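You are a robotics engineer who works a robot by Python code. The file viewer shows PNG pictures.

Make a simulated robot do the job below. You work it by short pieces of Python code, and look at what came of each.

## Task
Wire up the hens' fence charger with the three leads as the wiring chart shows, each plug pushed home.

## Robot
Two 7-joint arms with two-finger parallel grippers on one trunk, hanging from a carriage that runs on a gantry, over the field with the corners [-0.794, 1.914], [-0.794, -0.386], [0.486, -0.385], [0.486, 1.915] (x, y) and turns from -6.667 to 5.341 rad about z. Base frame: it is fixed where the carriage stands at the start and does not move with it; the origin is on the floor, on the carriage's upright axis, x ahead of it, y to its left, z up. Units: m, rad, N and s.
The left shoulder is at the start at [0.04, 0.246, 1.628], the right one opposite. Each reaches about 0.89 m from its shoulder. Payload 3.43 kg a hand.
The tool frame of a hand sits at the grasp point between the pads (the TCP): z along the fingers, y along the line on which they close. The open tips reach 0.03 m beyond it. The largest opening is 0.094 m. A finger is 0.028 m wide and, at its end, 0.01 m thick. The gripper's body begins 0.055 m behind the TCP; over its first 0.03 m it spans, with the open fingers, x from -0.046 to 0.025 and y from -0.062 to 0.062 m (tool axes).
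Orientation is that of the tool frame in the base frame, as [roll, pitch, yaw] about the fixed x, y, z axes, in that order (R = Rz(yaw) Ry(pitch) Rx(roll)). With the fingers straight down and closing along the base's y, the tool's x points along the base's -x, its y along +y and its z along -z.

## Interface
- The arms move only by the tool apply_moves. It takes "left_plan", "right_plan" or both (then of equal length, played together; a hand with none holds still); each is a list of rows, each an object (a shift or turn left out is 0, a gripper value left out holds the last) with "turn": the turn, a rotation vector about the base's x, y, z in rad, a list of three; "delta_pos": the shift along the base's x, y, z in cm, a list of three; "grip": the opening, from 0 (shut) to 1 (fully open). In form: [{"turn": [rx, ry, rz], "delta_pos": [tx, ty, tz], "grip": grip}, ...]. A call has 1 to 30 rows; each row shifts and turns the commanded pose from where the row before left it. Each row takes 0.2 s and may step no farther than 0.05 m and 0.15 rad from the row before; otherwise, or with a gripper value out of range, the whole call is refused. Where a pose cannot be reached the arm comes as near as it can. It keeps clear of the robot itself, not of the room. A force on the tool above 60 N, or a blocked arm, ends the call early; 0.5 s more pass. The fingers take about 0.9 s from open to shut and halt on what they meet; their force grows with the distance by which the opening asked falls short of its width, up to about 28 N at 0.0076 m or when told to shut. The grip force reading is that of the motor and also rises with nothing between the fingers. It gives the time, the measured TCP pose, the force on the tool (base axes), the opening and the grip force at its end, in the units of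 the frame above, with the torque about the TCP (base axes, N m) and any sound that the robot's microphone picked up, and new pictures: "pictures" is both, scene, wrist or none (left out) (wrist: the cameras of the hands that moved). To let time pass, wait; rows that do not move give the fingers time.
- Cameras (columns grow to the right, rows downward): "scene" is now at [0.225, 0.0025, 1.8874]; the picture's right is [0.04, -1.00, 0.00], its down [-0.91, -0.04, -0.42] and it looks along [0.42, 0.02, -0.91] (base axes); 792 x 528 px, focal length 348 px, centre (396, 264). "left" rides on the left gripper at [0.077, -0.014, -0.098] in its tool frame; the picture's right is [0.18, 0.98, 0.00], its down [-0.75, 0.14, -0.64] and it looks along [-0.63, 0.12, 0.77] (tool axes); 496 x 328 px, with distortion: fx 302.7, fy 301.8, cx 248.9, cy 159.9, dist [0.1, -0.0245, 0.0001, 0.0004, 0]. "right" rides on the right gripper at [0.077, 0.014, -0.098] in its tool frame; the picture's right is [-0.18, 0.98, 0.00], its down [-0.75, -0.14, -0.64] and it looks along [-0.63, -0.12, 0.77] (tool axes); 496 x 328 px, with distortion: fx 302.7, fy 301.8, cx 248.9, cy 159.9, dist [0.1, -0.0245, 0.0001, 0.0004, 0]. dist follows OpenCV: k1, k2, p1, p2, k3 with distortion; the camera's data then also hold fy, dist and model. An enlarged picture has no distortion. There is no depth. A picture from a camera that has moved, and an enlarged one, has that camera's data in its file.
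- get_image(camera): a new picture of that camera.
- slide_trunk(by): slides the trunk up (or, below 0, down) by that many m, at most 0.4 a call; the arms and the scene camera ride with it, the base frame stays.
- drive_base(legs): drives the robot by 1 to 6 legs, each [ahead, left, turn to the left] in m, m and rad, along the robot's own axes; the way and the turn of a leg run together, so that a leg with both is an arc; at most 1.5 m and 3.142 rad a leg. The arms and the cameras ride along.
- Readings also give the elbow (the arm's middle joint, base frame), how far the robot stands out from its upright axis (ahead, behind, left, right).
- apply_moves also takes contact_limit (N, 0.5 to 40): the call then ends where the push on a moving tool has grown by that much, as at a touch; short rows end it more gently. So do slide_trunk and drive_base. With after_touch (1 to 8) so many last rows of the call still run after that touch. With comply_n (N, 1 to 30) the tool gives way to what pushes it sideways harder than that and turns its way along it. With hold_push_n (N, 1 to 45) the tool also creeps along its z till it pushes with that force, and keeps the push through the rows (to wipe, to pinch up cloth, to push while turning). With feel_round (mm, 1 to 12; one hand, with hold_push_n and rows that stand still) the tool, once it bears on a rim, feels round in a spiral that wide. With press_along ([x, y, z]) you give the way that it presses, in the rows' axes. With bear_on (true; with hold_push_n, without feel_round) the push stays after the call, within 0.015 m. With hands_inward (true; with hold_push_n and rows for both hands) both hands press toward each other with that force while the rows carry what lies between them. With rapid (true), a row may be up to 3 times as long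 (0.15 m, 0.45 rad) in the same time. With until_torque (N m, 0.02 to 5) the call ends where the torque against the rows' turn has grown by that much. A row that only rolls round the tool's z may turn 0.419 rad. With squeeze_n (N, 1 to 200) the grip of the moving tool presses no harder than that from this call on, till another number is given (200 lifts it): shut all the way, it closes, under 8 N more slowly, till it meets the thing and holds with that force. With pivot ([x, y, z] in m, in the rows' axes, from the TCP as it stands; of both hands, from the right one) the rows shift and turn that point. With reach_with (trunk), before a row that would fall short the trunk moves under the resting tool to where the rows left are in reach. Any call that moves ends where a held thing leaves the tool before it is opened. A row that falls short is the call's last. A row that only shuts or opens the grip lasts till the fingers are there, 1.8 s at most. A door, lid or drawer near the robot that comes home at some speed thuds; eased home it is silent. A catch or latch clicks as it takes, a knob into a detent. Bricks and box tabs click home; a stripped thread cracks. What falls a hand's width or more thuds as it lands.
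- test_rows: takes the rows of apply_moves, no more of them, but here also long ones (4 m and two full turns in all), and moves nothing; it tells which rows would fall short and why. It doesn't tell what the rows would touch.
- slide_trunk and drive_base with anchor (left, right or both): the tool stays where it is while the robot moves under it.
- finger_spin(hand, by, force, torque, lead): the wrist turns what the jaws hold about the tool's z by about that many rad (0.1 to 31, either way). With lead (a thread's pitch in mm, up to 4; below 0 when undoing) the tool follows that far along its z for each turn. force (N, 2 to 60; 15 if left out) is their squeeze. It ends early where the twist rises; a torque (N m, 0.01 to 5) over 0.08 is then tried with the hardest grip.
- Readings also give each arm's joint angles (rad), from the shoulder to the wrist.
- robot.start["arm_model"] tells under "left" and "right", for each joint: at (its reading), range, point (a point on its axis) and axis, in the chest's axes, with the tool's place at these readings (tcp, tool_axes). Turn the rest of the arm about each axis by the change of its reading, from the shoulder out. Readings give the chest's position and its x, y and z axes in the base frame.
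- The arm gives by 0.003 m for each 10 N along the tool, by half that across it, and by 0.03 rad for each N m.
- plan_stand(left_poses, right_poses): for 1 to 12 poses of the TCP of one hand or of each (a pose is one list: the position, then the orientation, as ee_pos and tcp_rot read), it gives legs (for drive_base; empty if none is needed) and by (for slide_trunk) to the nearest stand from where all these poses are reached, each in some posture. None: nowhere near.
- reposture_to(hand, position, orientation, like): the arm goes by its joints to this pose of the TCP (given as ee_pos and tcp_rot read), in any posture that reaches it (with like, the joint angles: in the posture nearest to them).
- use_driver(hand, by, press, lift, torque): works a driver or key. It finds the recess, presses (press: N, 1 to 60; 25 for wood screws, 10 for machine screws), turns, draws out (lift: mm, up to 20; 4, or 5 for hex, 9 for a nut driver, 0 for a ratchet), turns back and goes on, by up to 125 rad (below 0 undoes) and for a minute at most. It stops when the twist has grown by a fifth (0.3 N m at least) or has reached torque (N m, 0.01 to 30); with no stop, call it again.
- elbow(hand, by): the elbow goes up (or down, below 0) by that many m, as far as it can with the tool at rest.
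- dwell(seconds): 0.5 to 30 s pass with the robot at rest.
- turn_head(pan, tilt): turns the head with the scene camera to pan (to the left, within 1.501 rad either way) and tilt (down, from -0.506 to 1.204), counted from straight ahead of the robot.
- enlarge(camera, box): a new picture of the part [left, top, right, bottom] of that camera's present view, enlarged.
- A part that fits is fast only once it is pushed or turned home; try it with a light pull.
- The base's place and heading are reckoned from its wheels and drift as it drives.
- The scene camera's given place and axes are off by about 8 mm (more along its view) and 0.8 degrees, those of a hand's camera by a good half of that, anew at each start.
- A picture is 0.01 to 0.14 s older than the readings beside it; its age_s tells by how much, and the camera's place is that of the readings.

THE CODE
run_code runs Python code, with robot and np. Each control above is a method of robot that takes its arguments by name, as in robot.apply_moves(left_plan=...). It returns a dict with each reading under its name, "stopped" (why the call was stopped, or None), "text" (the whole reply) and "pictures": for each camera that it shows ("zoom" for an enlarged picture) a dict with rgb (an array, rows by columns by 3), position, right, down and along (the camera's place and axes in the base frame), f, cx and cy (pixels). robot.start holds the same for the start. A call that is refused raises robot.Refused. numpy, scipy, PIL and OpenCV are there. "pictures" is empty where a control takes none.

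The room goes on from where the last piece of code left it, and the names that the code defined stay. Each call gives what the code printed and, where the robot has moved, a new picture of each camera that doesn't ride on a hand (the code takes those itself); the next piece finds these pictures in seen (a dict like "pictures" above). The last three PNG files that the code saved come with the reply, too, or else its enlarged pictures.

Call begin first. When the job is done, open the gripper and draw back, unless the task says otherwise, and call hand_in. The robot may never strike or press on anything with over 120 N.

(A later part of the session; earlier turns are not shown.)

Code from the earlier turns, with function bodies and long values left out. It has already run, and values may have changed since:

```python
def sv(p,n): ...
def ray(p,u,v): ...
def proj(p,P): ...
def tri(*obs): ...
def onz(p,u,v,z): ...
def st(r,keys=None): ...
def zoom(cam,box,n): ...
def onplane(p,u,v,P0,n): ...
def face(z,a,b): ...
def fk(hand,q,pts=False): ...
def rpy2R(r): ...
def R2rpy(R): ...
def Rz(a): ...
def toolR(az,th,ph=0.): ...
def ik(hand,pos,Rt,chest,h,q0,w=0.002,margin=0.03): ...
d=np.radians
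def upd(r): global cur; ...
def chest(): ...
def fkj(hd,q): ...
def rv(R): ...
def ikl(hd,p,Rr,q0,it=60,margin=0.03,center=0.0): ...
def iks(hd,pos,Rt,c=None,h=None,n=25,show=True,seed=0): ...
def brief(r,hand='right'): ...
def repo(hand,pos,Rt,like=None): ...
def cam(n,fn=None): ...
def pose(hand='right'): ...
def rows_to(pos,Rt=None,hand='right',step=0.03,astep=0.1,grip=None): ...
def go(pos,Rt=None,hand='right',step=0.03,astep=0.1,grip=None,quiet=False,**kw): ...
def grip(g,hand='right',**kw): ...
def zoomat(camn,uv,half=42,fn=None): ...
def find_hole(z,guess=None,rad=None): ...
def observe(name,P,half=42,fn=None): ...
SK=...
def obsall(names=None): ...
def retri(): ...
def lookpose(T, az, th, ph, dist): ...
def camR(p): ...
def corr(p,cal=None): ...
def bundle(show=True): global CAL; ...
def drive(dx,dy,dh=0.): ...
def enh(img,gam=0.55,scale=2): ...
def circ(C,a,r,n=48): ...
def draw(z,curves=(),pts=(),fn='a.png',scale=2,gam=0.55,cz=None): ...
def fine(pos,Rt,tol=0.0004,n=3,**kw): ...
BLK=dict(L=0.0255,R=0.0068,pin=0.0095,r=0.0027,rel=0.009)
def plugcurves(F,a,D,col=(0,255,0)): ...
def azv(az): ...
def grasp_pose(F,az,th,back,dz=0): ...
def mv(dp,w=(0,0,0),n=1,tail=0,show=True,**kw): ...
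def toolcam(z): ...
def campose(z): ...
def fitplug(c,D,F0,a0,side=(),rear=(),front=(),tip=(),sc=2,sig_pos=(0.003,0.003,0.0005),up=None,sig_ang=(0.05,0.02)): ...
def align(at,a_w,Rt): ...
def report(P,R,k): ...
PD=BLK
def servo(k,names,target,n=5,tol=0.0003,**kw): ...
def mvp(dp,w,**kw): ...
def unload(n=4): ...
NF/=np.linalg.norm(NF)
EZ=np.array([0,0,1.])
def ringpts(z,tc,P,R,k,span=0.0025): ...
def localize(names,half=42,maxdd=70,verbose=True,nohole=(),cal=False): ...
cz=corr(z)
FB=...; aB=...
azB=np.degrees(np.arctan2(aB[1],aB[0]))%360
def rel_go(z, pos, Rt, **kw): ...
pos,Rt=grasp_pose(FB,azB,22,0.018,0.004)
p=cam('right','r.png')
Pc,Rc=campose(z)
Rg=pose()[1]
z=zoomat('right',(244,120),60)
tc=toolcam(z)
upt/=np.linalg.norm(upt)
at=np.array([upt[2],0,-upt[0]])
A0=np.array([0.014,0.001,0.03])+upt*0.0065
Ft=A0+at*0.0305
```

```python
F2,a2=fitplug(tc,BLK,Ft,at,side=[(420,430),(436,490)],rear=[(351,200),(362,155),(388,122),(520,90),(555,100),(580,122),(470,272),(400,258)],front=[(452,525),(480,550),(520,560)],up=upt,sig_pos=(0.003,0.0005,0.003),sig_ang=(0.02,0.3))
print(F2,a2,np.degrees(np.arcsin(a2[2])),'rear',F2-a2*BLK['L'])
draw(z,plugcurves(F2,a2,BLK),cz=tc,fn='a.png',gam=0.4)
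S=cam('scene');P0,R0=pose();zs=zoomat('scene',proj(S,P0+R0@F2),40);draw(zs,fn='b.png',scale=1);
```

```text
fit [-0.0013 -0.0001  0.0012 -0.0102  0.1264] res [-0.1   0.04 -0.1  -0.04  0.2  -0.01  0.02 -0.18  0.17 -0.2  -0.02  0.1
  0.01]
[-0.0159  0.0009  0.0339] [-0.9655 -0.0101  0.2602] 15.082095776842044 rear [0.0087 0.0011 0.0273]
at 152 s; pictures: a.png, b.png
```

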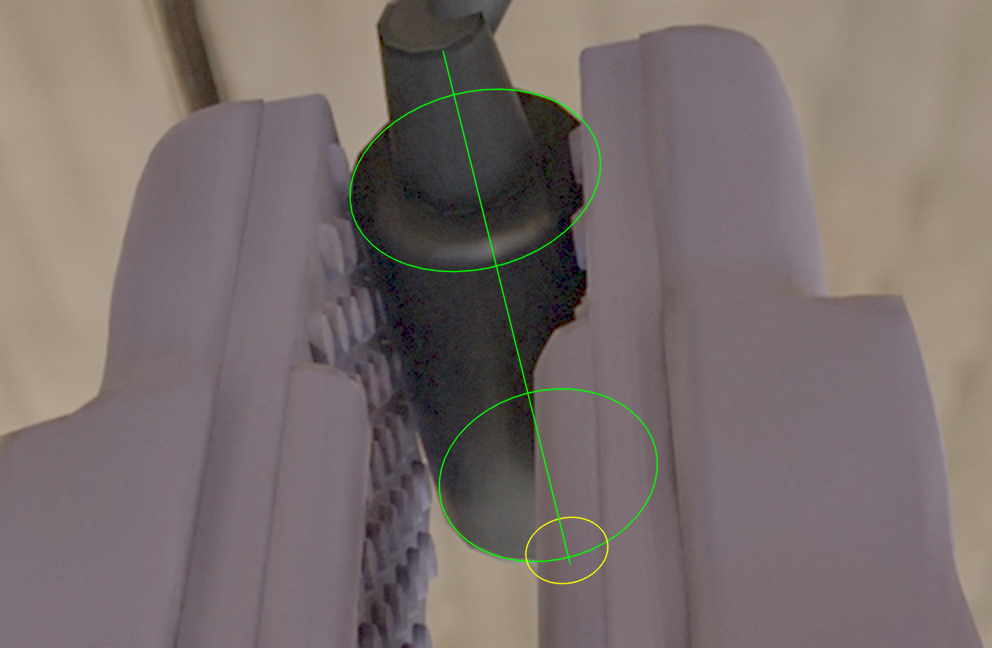

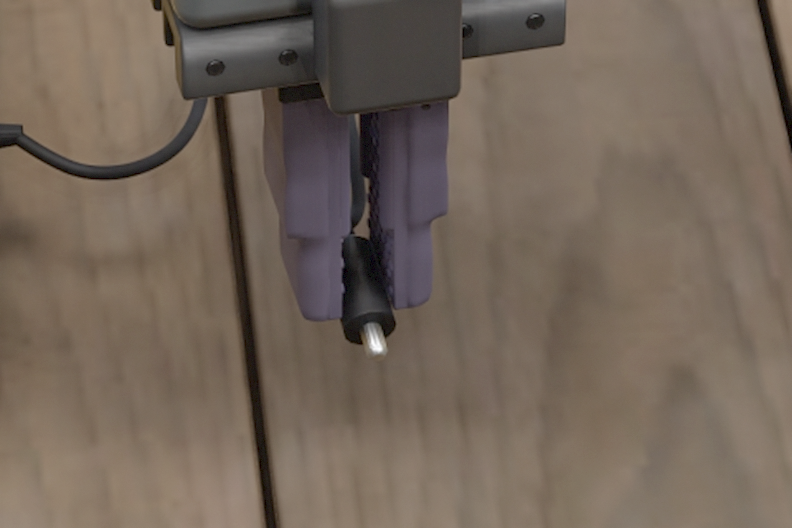

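```python
mv([0,0,-0.036],n=5)
r=mv([0,0,-0.012],n=14,contact_limit=2.5)
grip(0.3)
mv([0,0,0.004],n=2)
z=zoomat('right',(244,120),60);Pc,Rc=campose(z);print('corner',Pc+Rc@np.array([0.014,0,0.03]))
draw(z,plugcurves(FB,aB,BLK),cz=corr(z),fn='a.png');
```

```text
right pos [0.5728, 0.1922, 0.8619] rot [-3.139, 0.389, 0.094] F [-1.1, 0.1, -0.2] T [-0.01, -0.02, 0.01] w 0.012 gf 28.2
   q [-0.764, 1.627, -0.529, 1.688, -0.342, 0.311, -0.178] elbow [0.6339, 0.1238, 1.3907] chest [0.0441, 0.1505, 1.4057] t 153.2 ["right joints allow a turn about the tool's z of: [3.142, -2.793]"]
right pos [0.5733, 0.1921, 0.8555] rot [-3.139, 0.389, 0.094] F [0.3, -0.1, 0.6] T [-0.02, 0.0, 0.01] w 0.012 gf 27.5
   q [-0.75, 1.587, -0.506, 1.665, -0.391, 0.302, -0.211] elbow [0.6316, 0.1163, 1.3795] chest [0.0442, 0.1505, 1.4057] t 155.8 ["right joints allow a turn about the tool's z of: [3.142, -2.793]", "stopped in row 10 (right hand): the force on the tool changed by as much as was asked; the commanded pose now lies on the row's line, as far along as the tool got"]
right pos [0.5733, 0.1921, 0.8555] rot [-3.139, 0.389, 0.094] F [-0.1, 0.5, 0.3] T [0.05, -0.02, 0.02] w 0.0283 gf 0.0
   q [-0.75, 1.587, -0.506, 1.665, -0.391, 0.302, -0.211] elbow [0.6316, 0.1163, 1.3795] chest [0.0442, 0.1505, 1.4057] t 156.6 ["right joints allow a turn about the tool's z of: [3.142, -2.793]"]
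right pos [0.5732, 0.1925, 0.8598] rot [-3.139, 0.389, 0.094] F [-0.5, 0.3, 0.2] T [-0.02, 0.02, -0.01] w 0.0283 gf 0.1
   q [-0.759, 1.611, -0.52, 1.677, -0.363, 0.307, -0.192] elbow [0.6303, 0.1206, 1.3865] chest [0.0442, 0.1506, 1.4057] t 157.2 ["right joints allow a turn about the tool's z of: [3.142, -2.793]"]
corner [0.574  0.1931 0.8237]
at 157 s; pictures: scene, a.png
```

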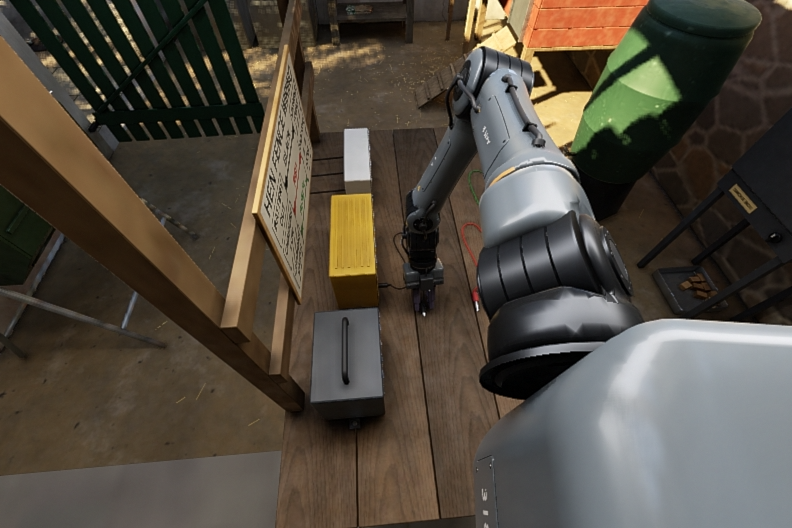

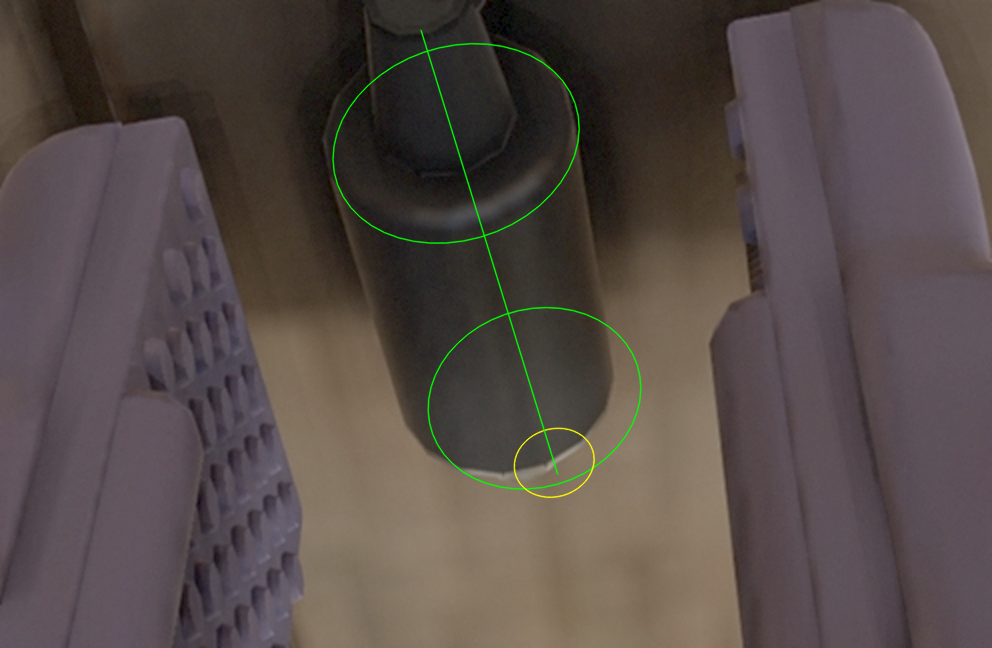

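```python
cz=corr(z)
FB,aB=fitplug(cz,BLK,FB,aB,side=[(340,205),(372,320),(400,410),(578,150),(596,270),(611,370)],rear=[(324,140),(333,103),(535,52),(565,85)],front=[(420,447),(460,468),(505,473),(550,463),(605,410)],sig_pos=(0.005,0.005,0.0005),sig_ang=(0.1,0.005))
azB=np.degrees(np.arctan2(aB[1],aB[0]))%360;print(FB,azB)
pos,Rt=grasp_pose(FB,azB,20.5,0.0165,0.003)
rel_go(z,pos,Rt)
r=mv([0,0,-0.009],n=12,contact_limit=3)
mv([0,0,-0.0012],n=1,tail=2)
z=zoomat('right',(244,120),60);Pc,Rc=campose(z);print('corner',Pc+Rc@np.array([0.014,0,0.03]))
draw(z,plugcurves(FB,aB,BLK),cz=corr(z),fn='c.png')
grip(0.0);Rg=pose()[1]
upt=Rg.T@EZ;upt[1]=0;upt/=np.linalg.norm(upt);at=np.array([upt[2],0,-upt[0]]);print(at)
A0=np.array([0.014,0.001,0.03])+upt*0.0068
Ft=A0+at*0.030
z=zoomat('right',(244,120),60);tc=toolcam(z);draw(z,plugcurves(Ft,at,BLK),cz=tc,fn='a.png',gam=0.4)
mv([0,0,0.04],n=8)
z=zoomat('right',(244,120),60);tc=toolcam(z);draw(z,plugcurves(Ft,at,BLK),cz=tc,fn='b.png',gam=0.4);
```

```text
fit [-0.0007 -0.0017 -0.0007 -0.0564 -0.0019] res [-0.02  0.07 -0.03 -0.   -0.01 -0.03 -0.06 -0.17 -0.2  -0.04  0.03 -0.15
 -0.17 -0.05  0.  ]
[0.5449 0.1918 0.8243] 182.38438042530572
right pos [0.5725, 0.1918, 0.8577] rot [3.139, 0.359, 0.045] F [0.4, -0.2, -0.1] T [0.0, -0.01, 0.01] w 0.0283 gf 0.0
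   q [-0.763, 1.621, -0.539, 1.7, -0.316, 0.271, -0.127] elbow [0.633, 0.1281, 1.3854] chest [0.0442, 0.1505, 1.4057] t 157.8 ["right joints allow a turn about the tool's z of: [3.142, -2.967]"]
right pos [0.5717, 0.1909, 0.8526] rot [3.139, 0.359, 0.045] F [1.0, 0.3, 0.2] T [0.0, -0.03, 0.01] w 0.0283 gf 0.1
   q [-0.757, 1.597, -0.529, 1.684, -0.339, 0.267, -0.148] elbow [0.6314, 0.1201, 1.3836] chest [0.0442, 0.1505, 1.4056] t 160.1 ["right joints allow a turn about the tool's z of: [3.142, -2.793]", "stopped in row 9 (right hand): the force on the tool changed by as much as was asked; the commanded pose now lies on the row's line, as far along as the tool got"]
right pos [0.5716, 0.1909, 0.8526] rot [3.14, 0.358, 0.046] F [0.6, -0.8, 4.3] T [0.03, -0.01, -0.02] w 0.0282 gf 0.1
   q [-0.757, 1.597, -0.529, 1.686, -0.339, 0.264, -0.148] elbow [0.6314, 0.1201, 1.3836] chest [0.0445, 0.1504, 1.4057] t 160.7 ["right joints allow a turn about the tool's z of: [3.142, -2.793]"]
corner [0.5754 0.1918 0.8199]
right pos [0.5724, 0.1927, 0.8527] rot [3.142, 0.358, 0.046] F [0.1, 0.3, 3.4] T [0.04, -0.01, 0.0] w 0.0122 gf 28.0
   q [-0.757, 1.597, -0.529, 1.686, -0.337, 0.262, -0.147] elbow [0.6314, 0.1201, 1.3836] chest [0.0444, 0.1506, 1.4057] t 161.7 ["right joints allow a turn about the tool's z of: [3.142, -2.793]"]
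[-0.9366  0.      0.3504]
right pos [0.5712, 0.1915, 0.8908] rot [3.14, 0.358, 0.046] F [-0.7, 0.5, -0.9] T [-0.01, -0.02, -0.01] w 0.0122 gf 28.2
   q [-0.745, 1.791, -0.686, 1.806, -0.133, 0.286, -0.014] elbow [0.6326, 0.1604, 1.4283] chest [0.0442, 0.1505, 1.4057] t 163.8 ["right joints allow a turn about the tool's z of: [2.967, -3.142]"]
at 164 s; pictures: scene, c.png, a.png, b.png
```

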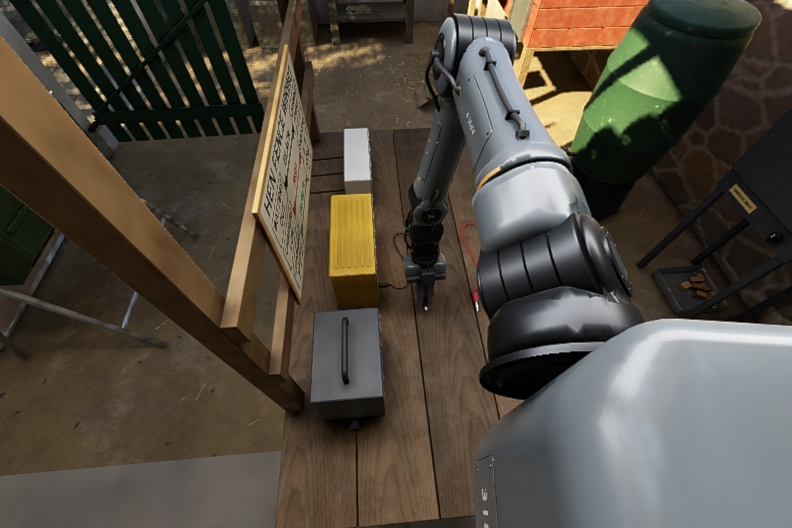

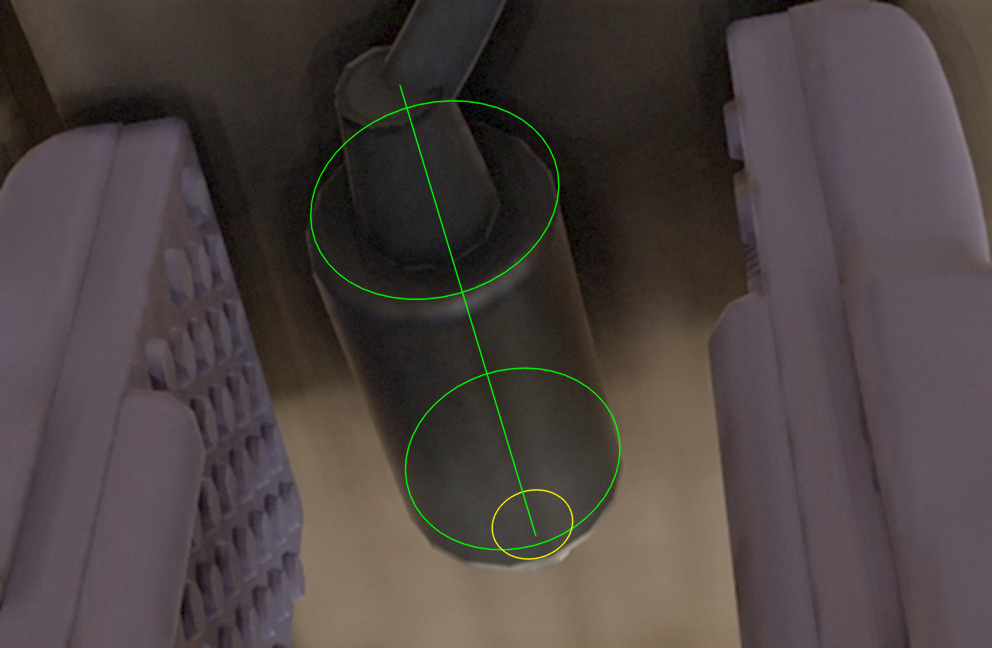

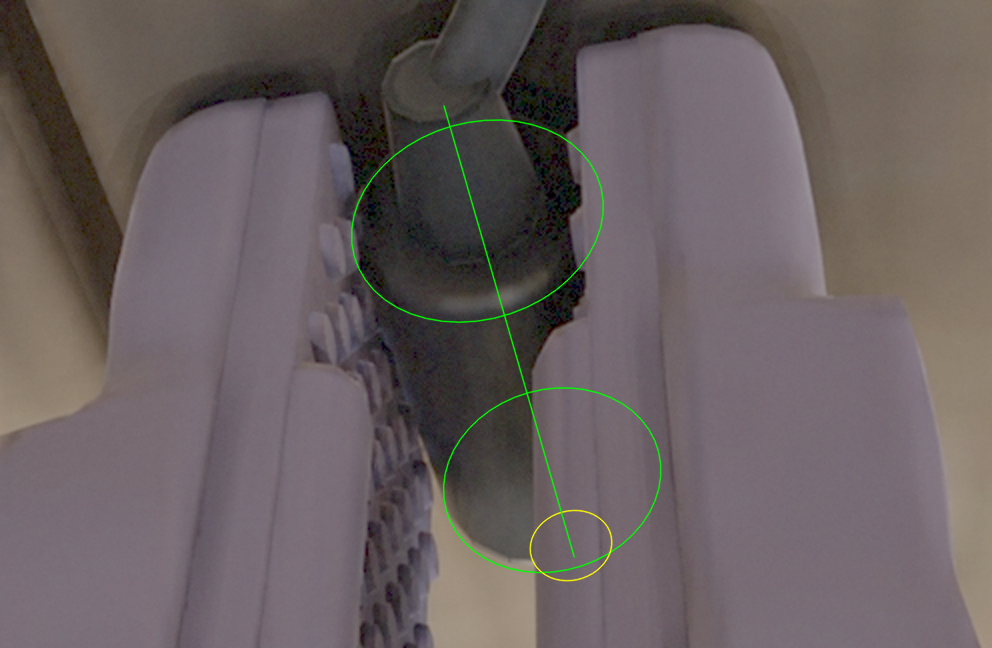

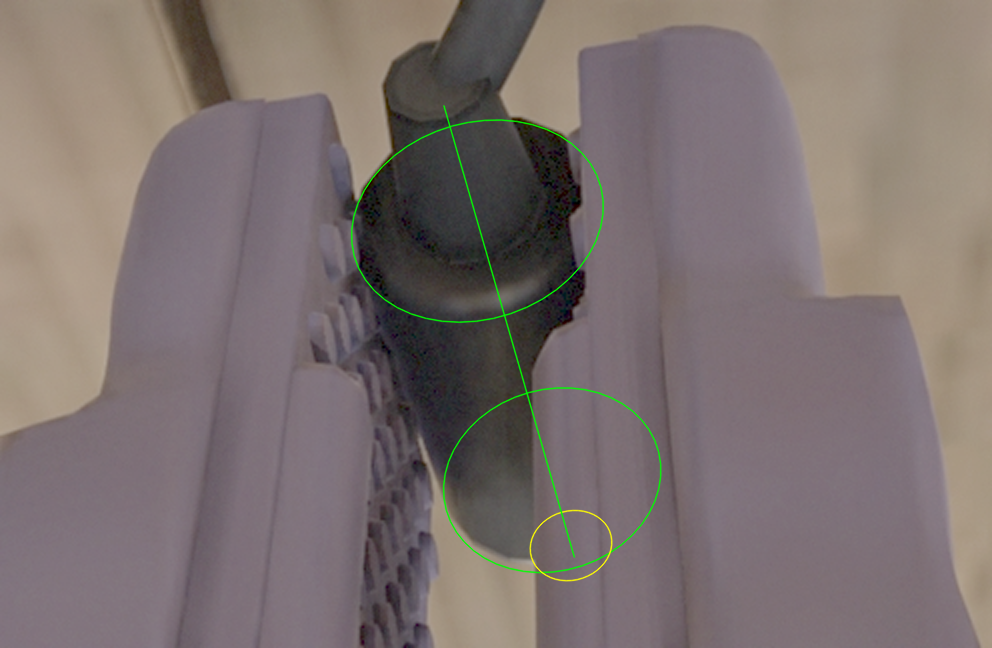

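```python
Ft,at=fitplug(tc,BLK,Ft,at,side=[(420,430)],rear=[(358,200),(388,150),(518,118),(548,122),(575,140),(480,317)],front=[(445,505),(470,540),(512,560)],up=upt,sig_pos=(0.003,0.0005,0.0005),sig_ang=(0.007,0.02))
print(Ft,at,np.degrees(np.arcsin(at[2])))
def insert_pose(k,back,ph=0,pitch=0.012):
    Ri=align(at,NF+[0,0,pitch]/np.linalg.norm(NF+[0,0,pitch]),toolR(d(90),np.arcsin(at[2]),d(ph))) if False else None
    aw=NF+np.array([0,0,pitch]);aw/=np.linalg.norm(aw)
    Ri=align(at,aw,toolR(d(90),np.arcsin(at[2]),d(ph)))
    return SK[k]-NF*back-Ri@(Ft+at*PD['pin']),Ri
pos,Ri=insert_pose('OUT',0.06)
mid=np.array([0.49,0.19,0.905])
print(robot.test_rows(right_plan=rows_to(pos,Ri,astep=0.07))['text'])
go(mid,toolR(d(135),d(20)),step=0.012,astep=0.07)
go(pos,Ri,step=0.012,astep=0.07)
pos,Ri=insert_pose('OUT',0.018);go(pos+[-0.008,0,0],Ri,step=0.01)
P,R=localize(['OUT','SOLAR']);e=report(P,R,'OUT');p=cam('right','r.png')
z=zoomat('right',(244,120),60);tc=toolcam(z);draw(z,plugcurves(Ft,at,BLK),cz=tc,fn='b.png',gam=0.4);
```

```text
fit [-0.0005  0.0001 -0.0002 -0.0004 -0.0135] res [-0.07 -0.12  0.18 -0.22  0.08  0.01  0.03  0.07 -0.02 -0.1 ]
[-0.0159  0.0011  0.0341] [-0.9318 -0.0004  0.363 ] 21.28491296362436
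every row is in reach
right pos [0.4897, 0.1902, 0.9065] rot [3.135, 0.349, -0.789] F [-0.1, -0.7, -0.3] T [0.01, 0.0, 0.02] w 0.0122 gf 27.9
   q [-0.625, 1.782, -1.014, 2.101, 0.307, -0.086, 0.672] elbow [0.6342, 0.1458, 1.4338] chest [0.0441, 0.1505, 1.4057] t 166.5 ["right joints allow a turn about the tool's z of: [2.269, -3.665]"]
   err 0.0015 None
right pos [0.4422, 0.2112, 0.893] rot [3.141, 0.383, -1.562] F [1.4, 0.6, 0.2] T [0.04, 0.0, 0.06] w 0.0123 gf 28.1
   q [-0.599, 1.548, -1.066, 2.208, 0.552, -0.515, 1.091] elbow [0.6294, 0.0978, 1.3674] chest [0.0443, 0.1506, 1.4057] t 169.4 ["right joints allow a turn about the tool's z of: [1.92, -4.014]"]
   err 0.0011 None
right pos [0.4328, 0.2527, 0.8956] rot [3.141, 0.383, -1.562] F [0.4, 0.6, -0.4] T [-0.01, 0.01, -0.02] w 0.0123 gf 28.2
   q [-0.517, 1.524, -0.991, 2.232, 0.384, -0.595, 1.157] elbow [0.6236, 0.0976, 1.3562] chest [0.0442, 0.1506, 1.4057] t 170.7 ["right joints allow a turn about the tool's z of: [1.745, -4.014]"]
   err 0.0025 None
loc ['SOLAR'] {'OUT': 10, 'SOLAR': 72} dP mm [-1.2 -1.4 -2.1] dR [0.0007 0.0019 0.001 ] ring rms mm 0.03
tip - hole mm [ -9.86 -19.78  -0.12] axis [-0.01   1.     0.013]
at 171 s; pictures: scene, loc.png, r.png, b.png
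```

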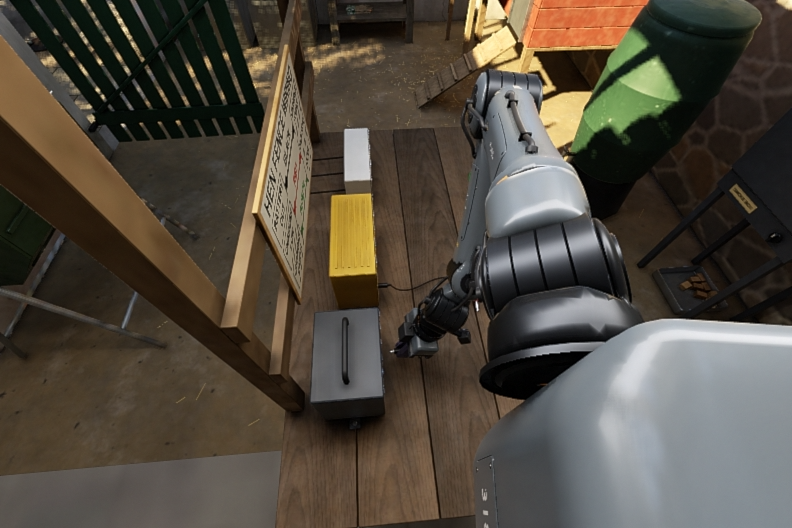

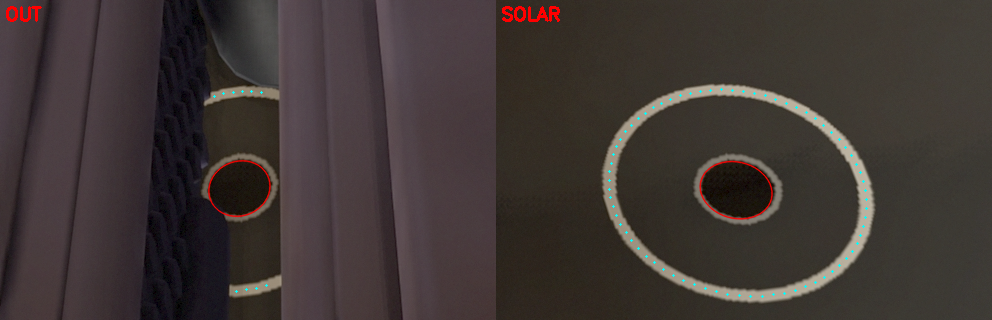

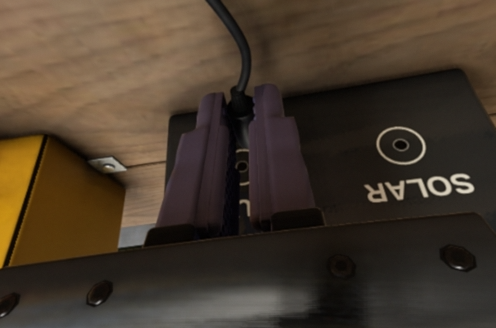

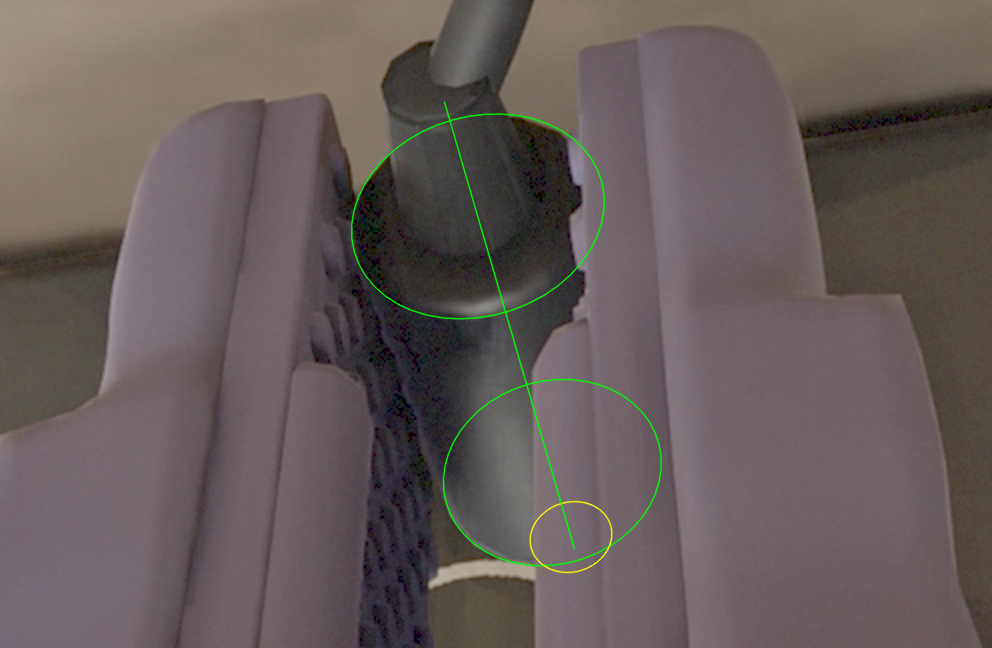

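```python
P,R=servo('OUT',['OUT','SOLAR'],np.array([0,-0.003,-0.0002]),n=7,tol=0.0005,nohole=('OUT',))
r=mv(NF*0.008,n=8,tail=2,contact_limit=5)
P,R=localize(['SOLAR']);e=report(P,R,'OUT')
S=cam('scene');zs=zoomat('scene',proj(S,SK['OUT']+[0,-0.02,0]),60);draw(zs,fn='b.png',scale=1);
```

```text
tip - hole mm [ -9.87 -19.78  -0.12] axis [-0.01   1.     0.013]
tip - hole mm [ 1.14 -2.45 -1.92] axis [-0.     1.     0.014]
tip - hole mm [ 0.04 -3.33 -0.54] axis [0.    1.    0.014]
right pos [0.4409, 0.2721, 0.8944] rot [-3.133, 0.385, -1.565] F [-0.3, 0.0, -0.5] T [0.0, -0.03, 0.02] w 0.0122 gf 27.9
   q [-0.475, 1.529, -0.953, 2.215, 0.29, -0.6, 1.225] elbow [0.6248, 0.1026, 1.3637] chest [0.0442, 0.1505, 1.4057] t 173.8 ["right joints allow a turn about the tool's z of: [1.745, -4.189]", "stopped in row 4 (right hand): the force on the tool changed by as much as was asked; the commanded pose now lies on the row's line, as far along as the tool got"]
loc ['SOLAR'] {'SOLAR': 61} dP mm [-0.8 -2.2 -1.5] dR [ 0.0003 -0.0004  0.0015] ring rms mm 0.02
tip - hole mm [ 0.1  -0.68 -0.3 ] axis [-0.003  1.     0.014]
at 174 s; pictures: scene, loc.png, b.png
```

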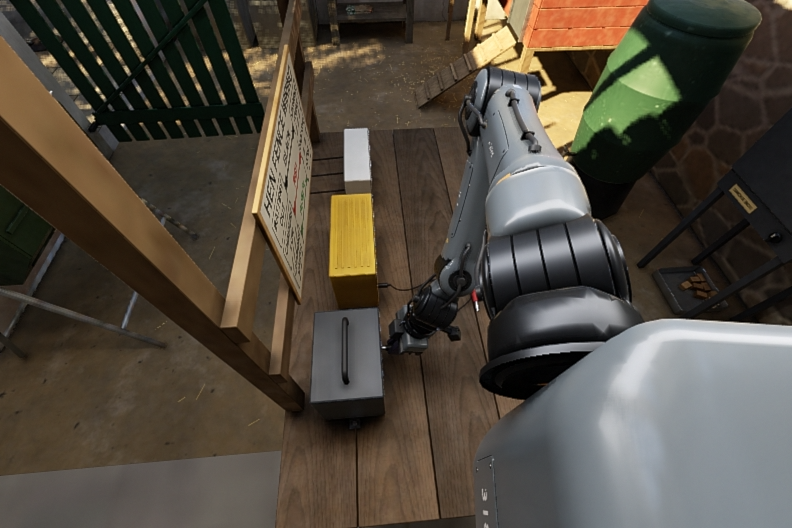

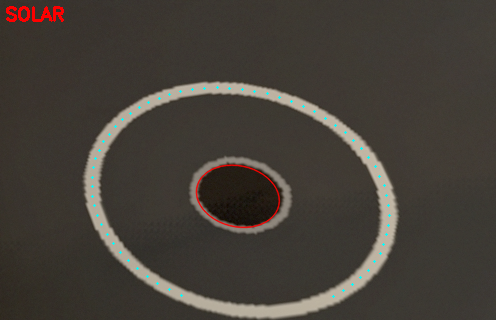

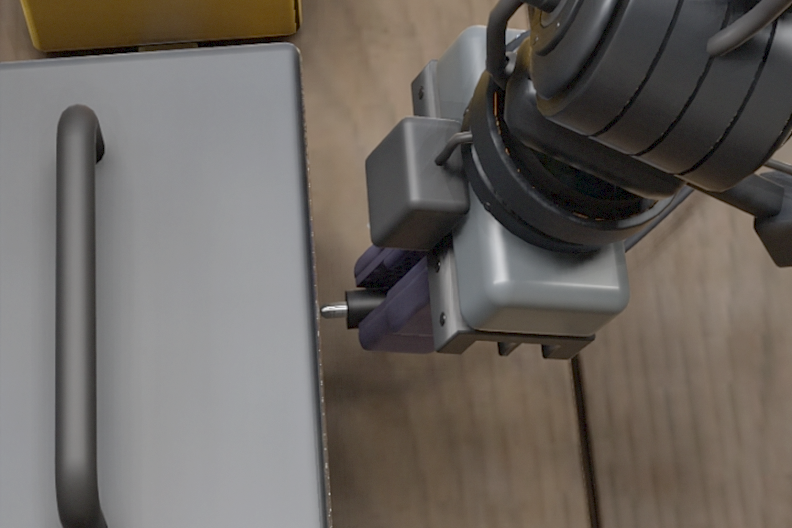

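```python
P,R=localize(['OUT','SOLAR'],nohole=('OUT',),half=50);e=report(P,R,'OUT')
z=zoomat('right',(244,140),42);tc=toolcam(z)
draw(z,[(np.array([R.T@(q-P) for q in circ(SK['OUT'],NF,rr)]),(255,0,0)) for rr in (0.0032,0.0115)]+plugcurves(Ft,at,BLK),cz=tc,fn='a.png',gam=0.4)
zs=zoomat('scene',proj(S,SK['OUT']+[0,-0.0,0]),25);draw(zs,fn='b.png',scale=1,gam=0.45);
```

```text
loc ['SOLAR'] {'OUT': 5, 'SOLAR': 72} dP mm [-0.8 -2.4 -1.8] dR [ 0.0014  0.002  -0.    ] ring rms mm 0.04
tip - hole mm [ 0.12 -0.83 -0.52] axis [-0.002  1.     0.015]
at 174 s; pictures: loc.png, a.png, b.png
```

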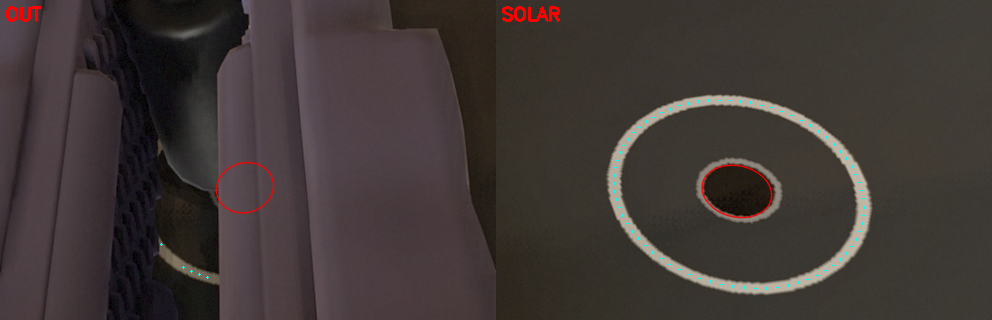

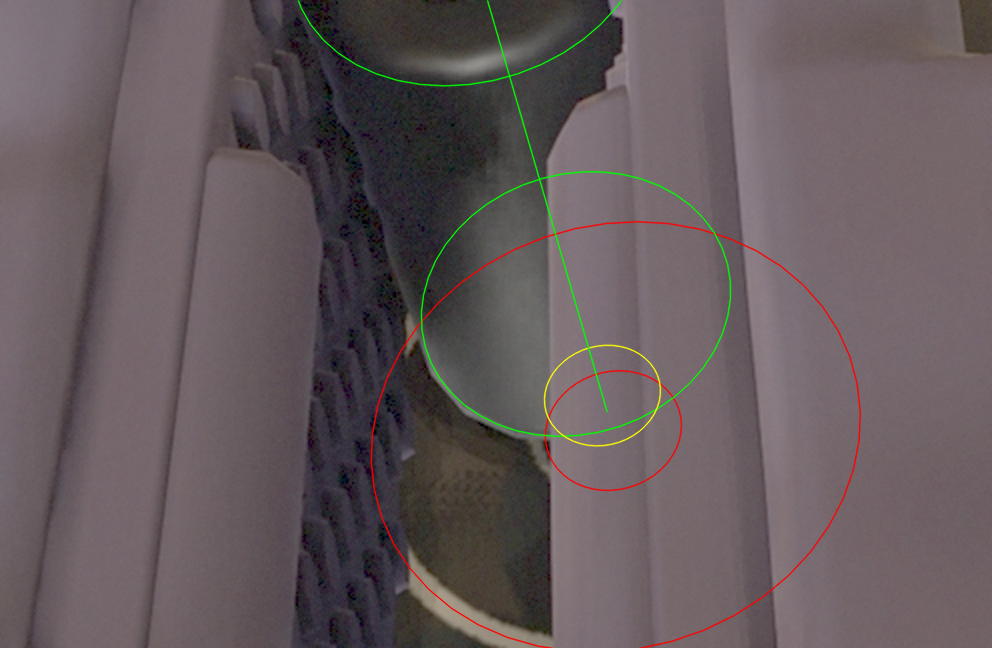

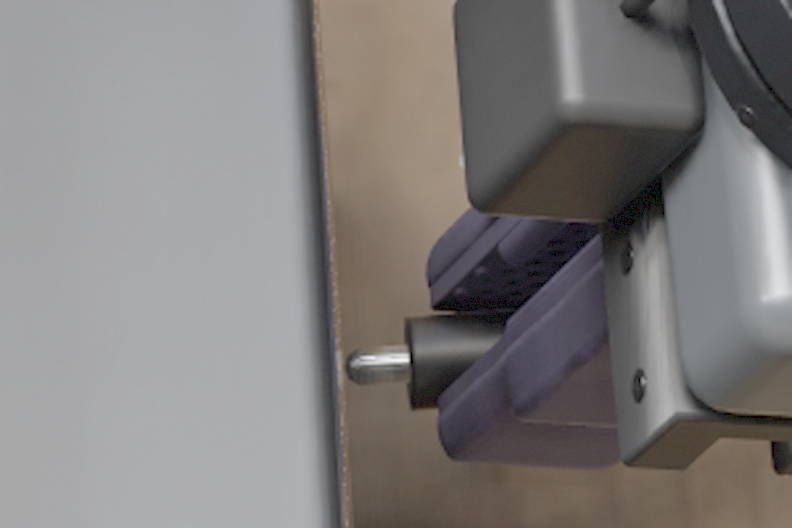

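```python
r=mv([0,0.0003,0.0005],n=1,tail=1)
P,R=localize(['OUT','SOLAR'],nohole=('OUT',),half=50);e=report(P,R,'OUT')
r=mv(NF*0.004,n=8,tail=3,contact_limit=9)
P,R=localize(['OUT','SOLAR'],nohole=('OUT',),half=50);e=report(P,R,'OUT')
zs=zoomat('scene',proj(S,SK['OUT']+[0,-0.0,0]),40);draw(zs,fn='b.png',scale=1,gam=0.45);
```

```text
right pos [0.4409, 0.2724, 0.8945] rot [-3.133, 0.385, -1.565] F [-0.6, -0.5, 1.3] T [0.03, 0.0, 0.03] w 0.0122 gf 27.7
   q [-0.473, 1.529, -0.953, 2.215, 0.284, -0.602, 1.227] elbow [0.6248, 0.1026, 1.3637] chest [0.0442, 0.1504, 1.4057] t 174.3 ["right joints allow a turn about the tool's z of: [1.745, -4.189]"]
loc ['SOLAR'] {'OUT': 9, 'SOLAR': 72} dP mm [-0.6 -4.3 -1.7] dR [ 0.0042  0.0064 -0.0094] ring rms mm 0.2
tip - hole mm [ 0.58 -2.34 -0.19] axis [0.008 1.    0.018]
right pos [0.4418, 0.2747, 0.8948] rot [-3.133, 0.382, -1.565] F [0.3, -3.3, 0.9] T [-0.04, -0.01, -0.05] w 0.0122 gf 27.9
   q [-0.466, 1.527, -0.946, 2.217, 0.269, -0.609, 1.236] elbow [0.6264, 0.1014, 1.3601] chest [0.0444, 0.1501, 1.4057] t 176.7 ["right joints allow a turn about the tool's z of: [1.745, -4.189]"]
loc ['SOLAR'] {'OUT': 7, 'SOLAR': 72} dP mm [-0.6 -1.2 -1.8] dR [ 0.0013 -0.      0.0017] ring rms mm 0.07
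tip - hole mm [-0.14  2.04 -0.44] axis [-0.004  1.     0.012]
at 177 s; pictures: scene, loc.png, b.png
```

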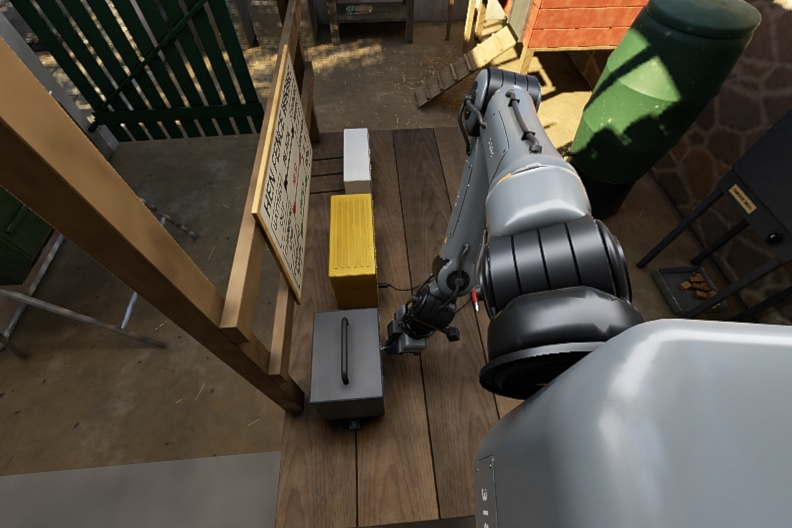

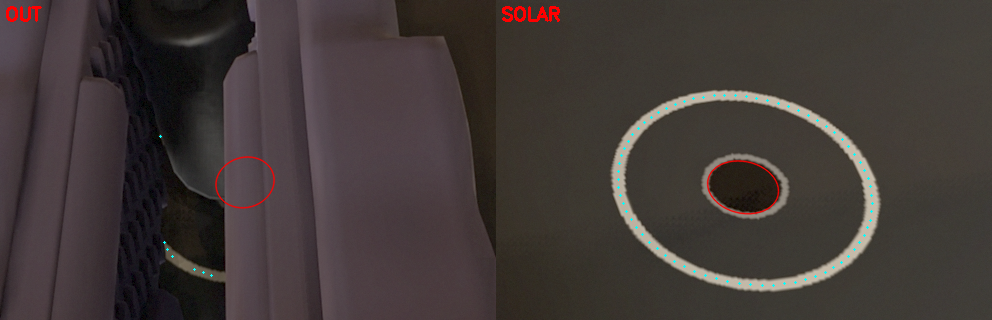

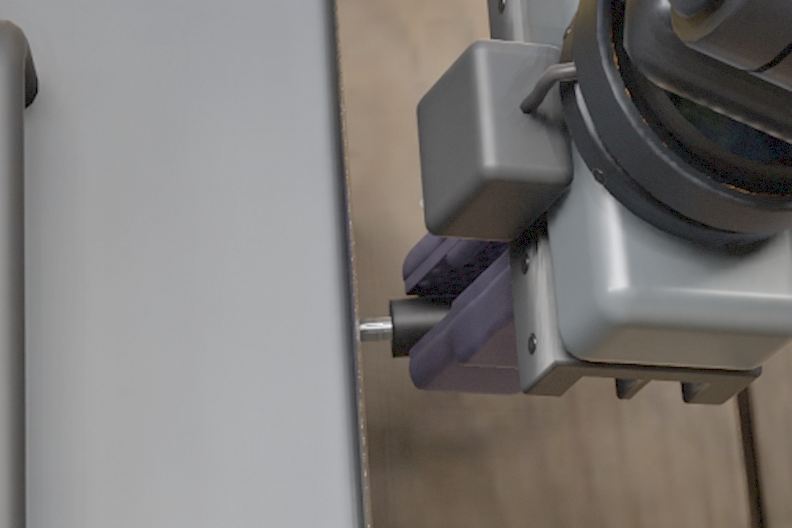

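```python
r=mvp(NF*0.008+[0,0,0.0004],[0.006,0,0],n=8,tail=2,contact_limit=16)
P,R=localize(['SOLAR'],half=50);e=report(P,R,'OUT')
r=mvp(NF*0.007+[0,0,0.0004],[0.006,0,0],n=8,tail=2,contact_limit=12)
P,R=localize(['SOLAR'],half=50);e=report(P,R,'OUT')
zs=zoomat('scene',proj(S,SK['OUT']+[0,-0.0,0]),40);draw(zs,fn='b.png',scale=1,gam=0.45);
```

```text
right pos [0.4415, 0.2771, 0.8948] rot [-3.135, 0.375, -1.567] F [1.3, -9.4, 2.4] T [-0.13, -0.05, -0.02] w 0.0122 gf 28.3
   q [-0.452, 1.525, -0.935, 2.217, 0.23, -0.616, 1.257] elbow [0.6269, 0.1051, 1.3621] chest [0.0466, 0.1485, 1.406] t 178.9 ["right joints allow a turn about the tool's z of: [1.745, -4.189]"]
loc ['SOLAR'] {'SOLAR': 72} dP mm [-0.7 -1.4 -0.8] dR [ 0.0009 -0.0002  0.0015] ring rms mm 0.02
tip - hole mm [-0.12  4.49 -0.45] axis [-0.003  1.     0.003]
right pos [0.4424, 0.2825, 0.896] rot [-3.137, 0.378, -1.565] F [1.1, -12.1, 3.9] T [-0.21, -0.03, -0.01] w 0.0122 gf 28.0
   q [-0.443, 1.522, -0.927, 2.213, 0.213, -0.613, 1.267] elbow [0.6325, 0.1048, 1.3603] chest [0.0466, 0.1481, 1.406] t 181.1 ["right joints allow a turn about the tool's z of: [1.745, -4.189]", 'heard: snap']
loc ['SOLAR'] {'SOLAR': 72} dP mm [-1.1 -1.7 -1.7] dR [ 0.0012 -0.0004  0.0016] ring rms mm 0.03
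tip - hole mm [-0.16  9.16 -0.3 ] axis [-0.004  1.     0.006]
at 181 s; pictures: scene, loc.png, b.png
```

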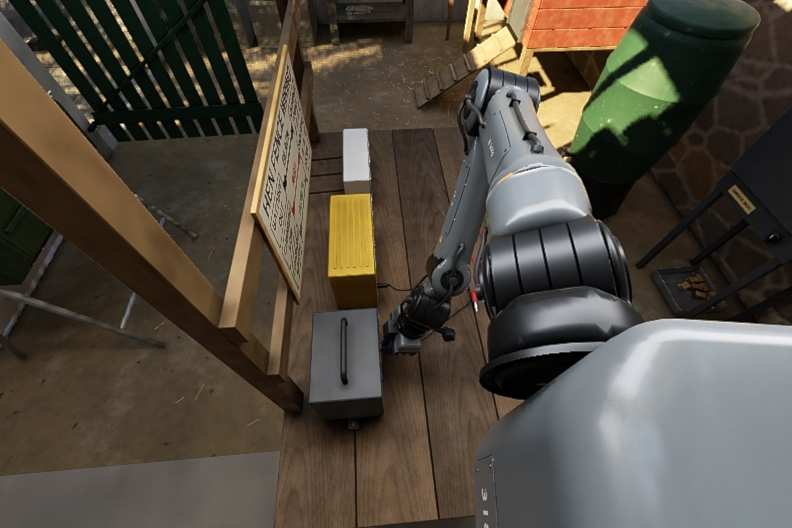

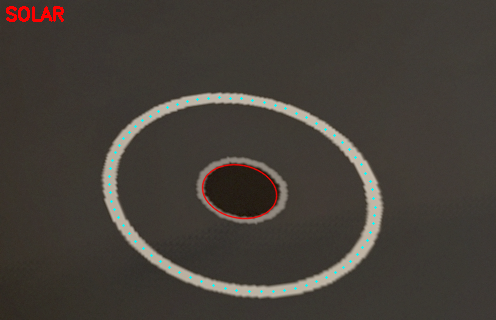

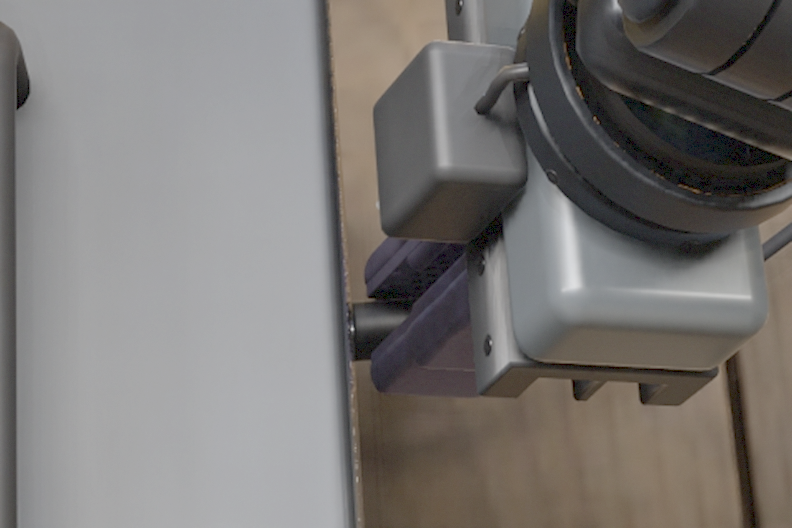

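```python
r=mv(NF*0.004,n=5,tail=2,contact_limit=10)
P,R=localize(['SOLAR'],half=50);e=report(P,R,'OUT')
r=mv(NF*0.002,n=3,tail=2,contact_limit=10)
P,R=localize(['SOLAR'],half=50);e=report(P,R,'OUT')
unload()
P,R=localize(['SOLAR'],half=50);e=report(P,R,'OUT')
grip(0.33)
mv([0,-0.02,0.05],n=6)
p=cam('right','r.png');z=zoomat('right',proj(corr(p),SK['OUT']+[0,-0.012,0]),50);draw(z,fn='a.png')
zs=zoomat('scene',proj(S,SK['OUT']+[0,-0.02,0]),40);draw(zs,fn='b.png',scale=1);
```

```text
right pos [0.4404, 0.2811, 0.8946] rot [-3.137, 0.366, -1.564] F [1.4, -18.6, 5.3] T [-0.35, 0.01, -0.01] w 0.0122 gf 28.0
   q [-0.435, 1.524, -0.92, 2.215, 0.183, -0.618, 1.283] elbow [0.6275, 0.1059, 1.3634] chest [0.0451, 0.1481, 1.4052] t 182.7 ["right joints allow a turn about the tool's z of: [1.745, -4.189]"]
loc ['SOLAR'] {'SOLAR': 72} dP mm [-0.6 -1.1 -1.2] dR [ 0.0015 -0.0003  0.0012] ring rms mm 0.03
tip - hole mm [-0.19  9.6  -0.57] axis [-0.006  1.    -0.003]
right pos [0.4418, 0.2826, 0.8947] rot [-3.14, 0.363, -1.564] F [-0.6, -19.9, 6.0] T [-0.44, 0.02, -0.02] w 0.0122 gf 28.4
   q [-0.429, 1.522, -0.916, 2.213, 0.168, -0.618, 1.292] elbow [0.6275, 0.1059, 1.3634] chest [0.0452, 0.1478, 1.4052] t 183.9 ["right joints allow a turn about the tool's z of: [1.745, -4.189]"]
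loc ['SOLAR'] {'SOLAR': 72} dP mm [-1.  -1.1 -1.8] dR [ 0.0014 -0.0005  0.0013] ring rms mm 0.03
tip - hole mm [-0.18  9.99 -0.94] axis [-0.006  1.    -0.007]
F [0.2, -3.2, -4.7] [-0.25, -0.01, 0.03]
F [-2.3, -1.7, 0.7] [-0.06, 0.03, 0.02]
loc ['SOLAR'] {'SOLAR': 72} dP mm [-0.4 -1.8 -1.4] dR [ 0.0013 -0.0004  0.0015] ring rms mm 0.03
tip - hole mm [-0.18 10.2  -0.19] axis [-0.006  1.     0.02 ]
right pos [0.4422, 0.2834, 0.8933] rot [-3.14, 0.398, -1.565] F [-0.4, 0.3, 0.0] T [0.03, 0.0, 0.0] w 0.0312 gf 0.1
   q [-0.456, 1.522, -0.937, 2.206, 0.262, -0.595, 1.237] elbow [0.6264, 0.1028, 1.3609] chest [0.0445, 0.1518, 1.4047] t 187.6 ["right joints allow a turn about the tool's z of: [1.745, -4.189]"]
right pos [0.441, 0.2638, 0.9446] rot [-3.14, 0.398, -1.565] F [-0.3, 0.3, 0.3] T [-0.01, 0.02, 0.0] w 0.0312 gf 0.1
   q [-0.508, 1.703, -1.007, 2.36, 0.421, -0.599, 1.237] elbow [0.6334, 0.1284, 1.4147] chest [0.0445, 0.1518, 1.4047] t 189.2 ["right joints allow a turn about the tool's z of: [1.745, -4.189]"]
at 189 s; pictures: scene, r.png, a.png, b.png
```

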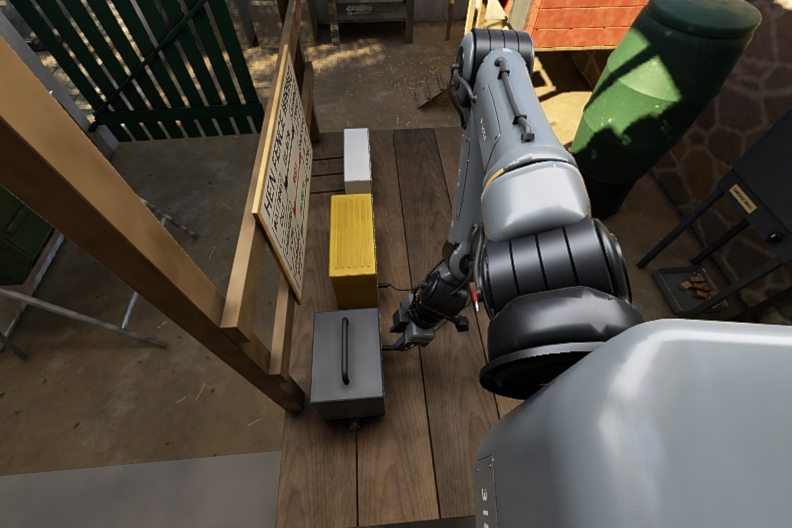

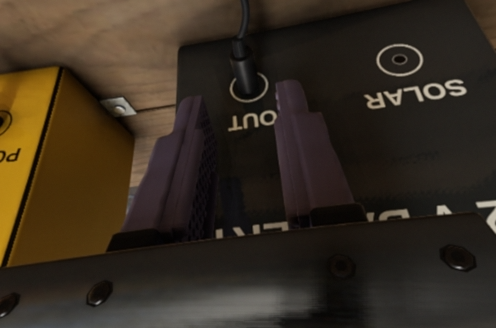

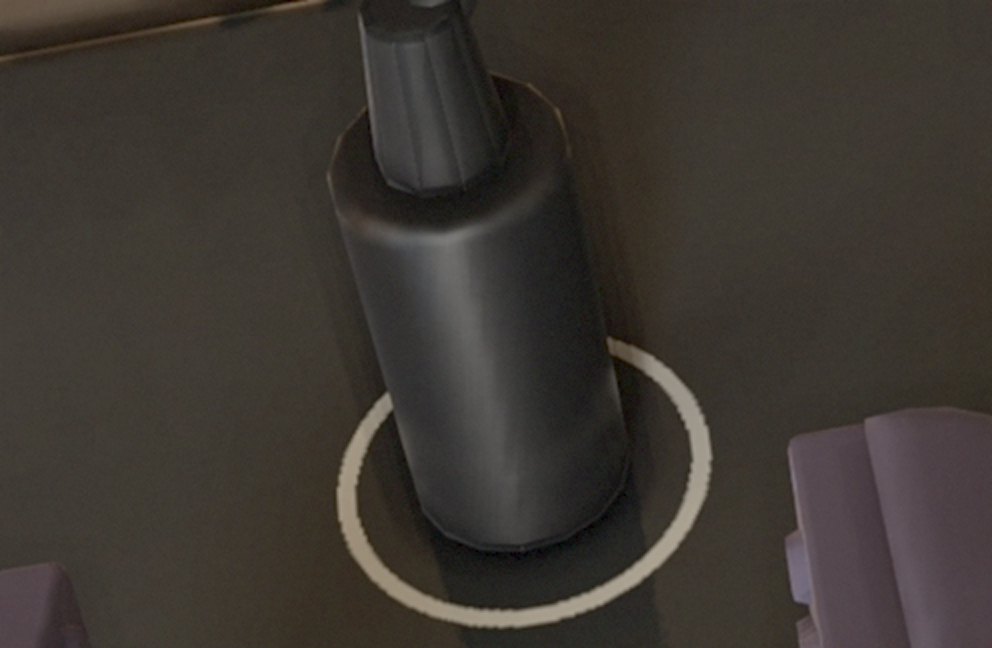

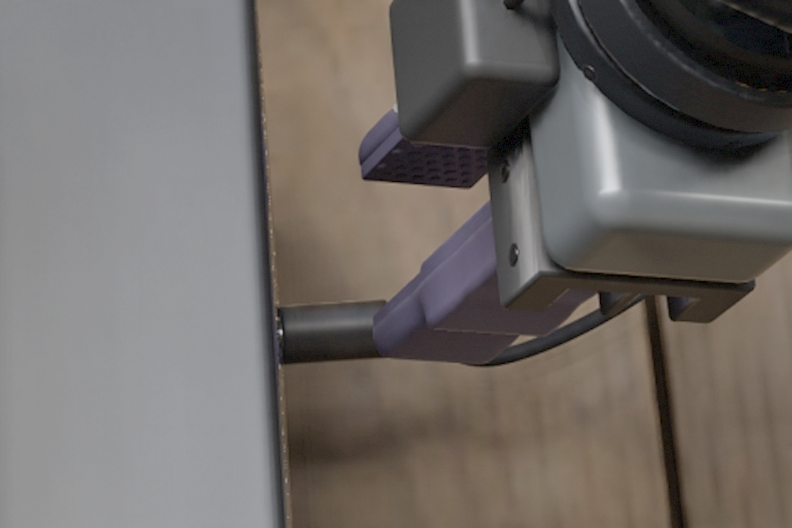

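```python
go([0.52,0.16,1.0],toolR(d(110),d(10)),quiet=True,grip=0.9)
T=np.array([0.60,0.0,0.825])
pos,Rt=lookpose(T,180,-10,0,0.2)
print(pos,robot.test_rows(right_plan=rows_to(pos,Rt))['text'])
go(pos,Rt);p1=cam('right','r.png')
```

```text
[ 0.6955 -0.0229  0.9992] every row is in reach
right pos [0.6966, -0.0199, 0.9974] rot [3.139, -0.176, -0.001] F [0.7, 0.3, 0.2] T [-0.02, -0.01, 0.0] w 0.0848 gf 0.1
   q [-0.812, 1.936, -1.497, 1.838, 0.752, -0.122, -0.063] elbow [0.6285, 0.1735, 1.4672] chest [0.0447, 0.1506, 1.4067] t 193.7 ["right joints allow a turn about the tool's z of: [3.142, -2.967]"]
   err 0.0037 None
at 194 s; pictures: scene, r.png
```

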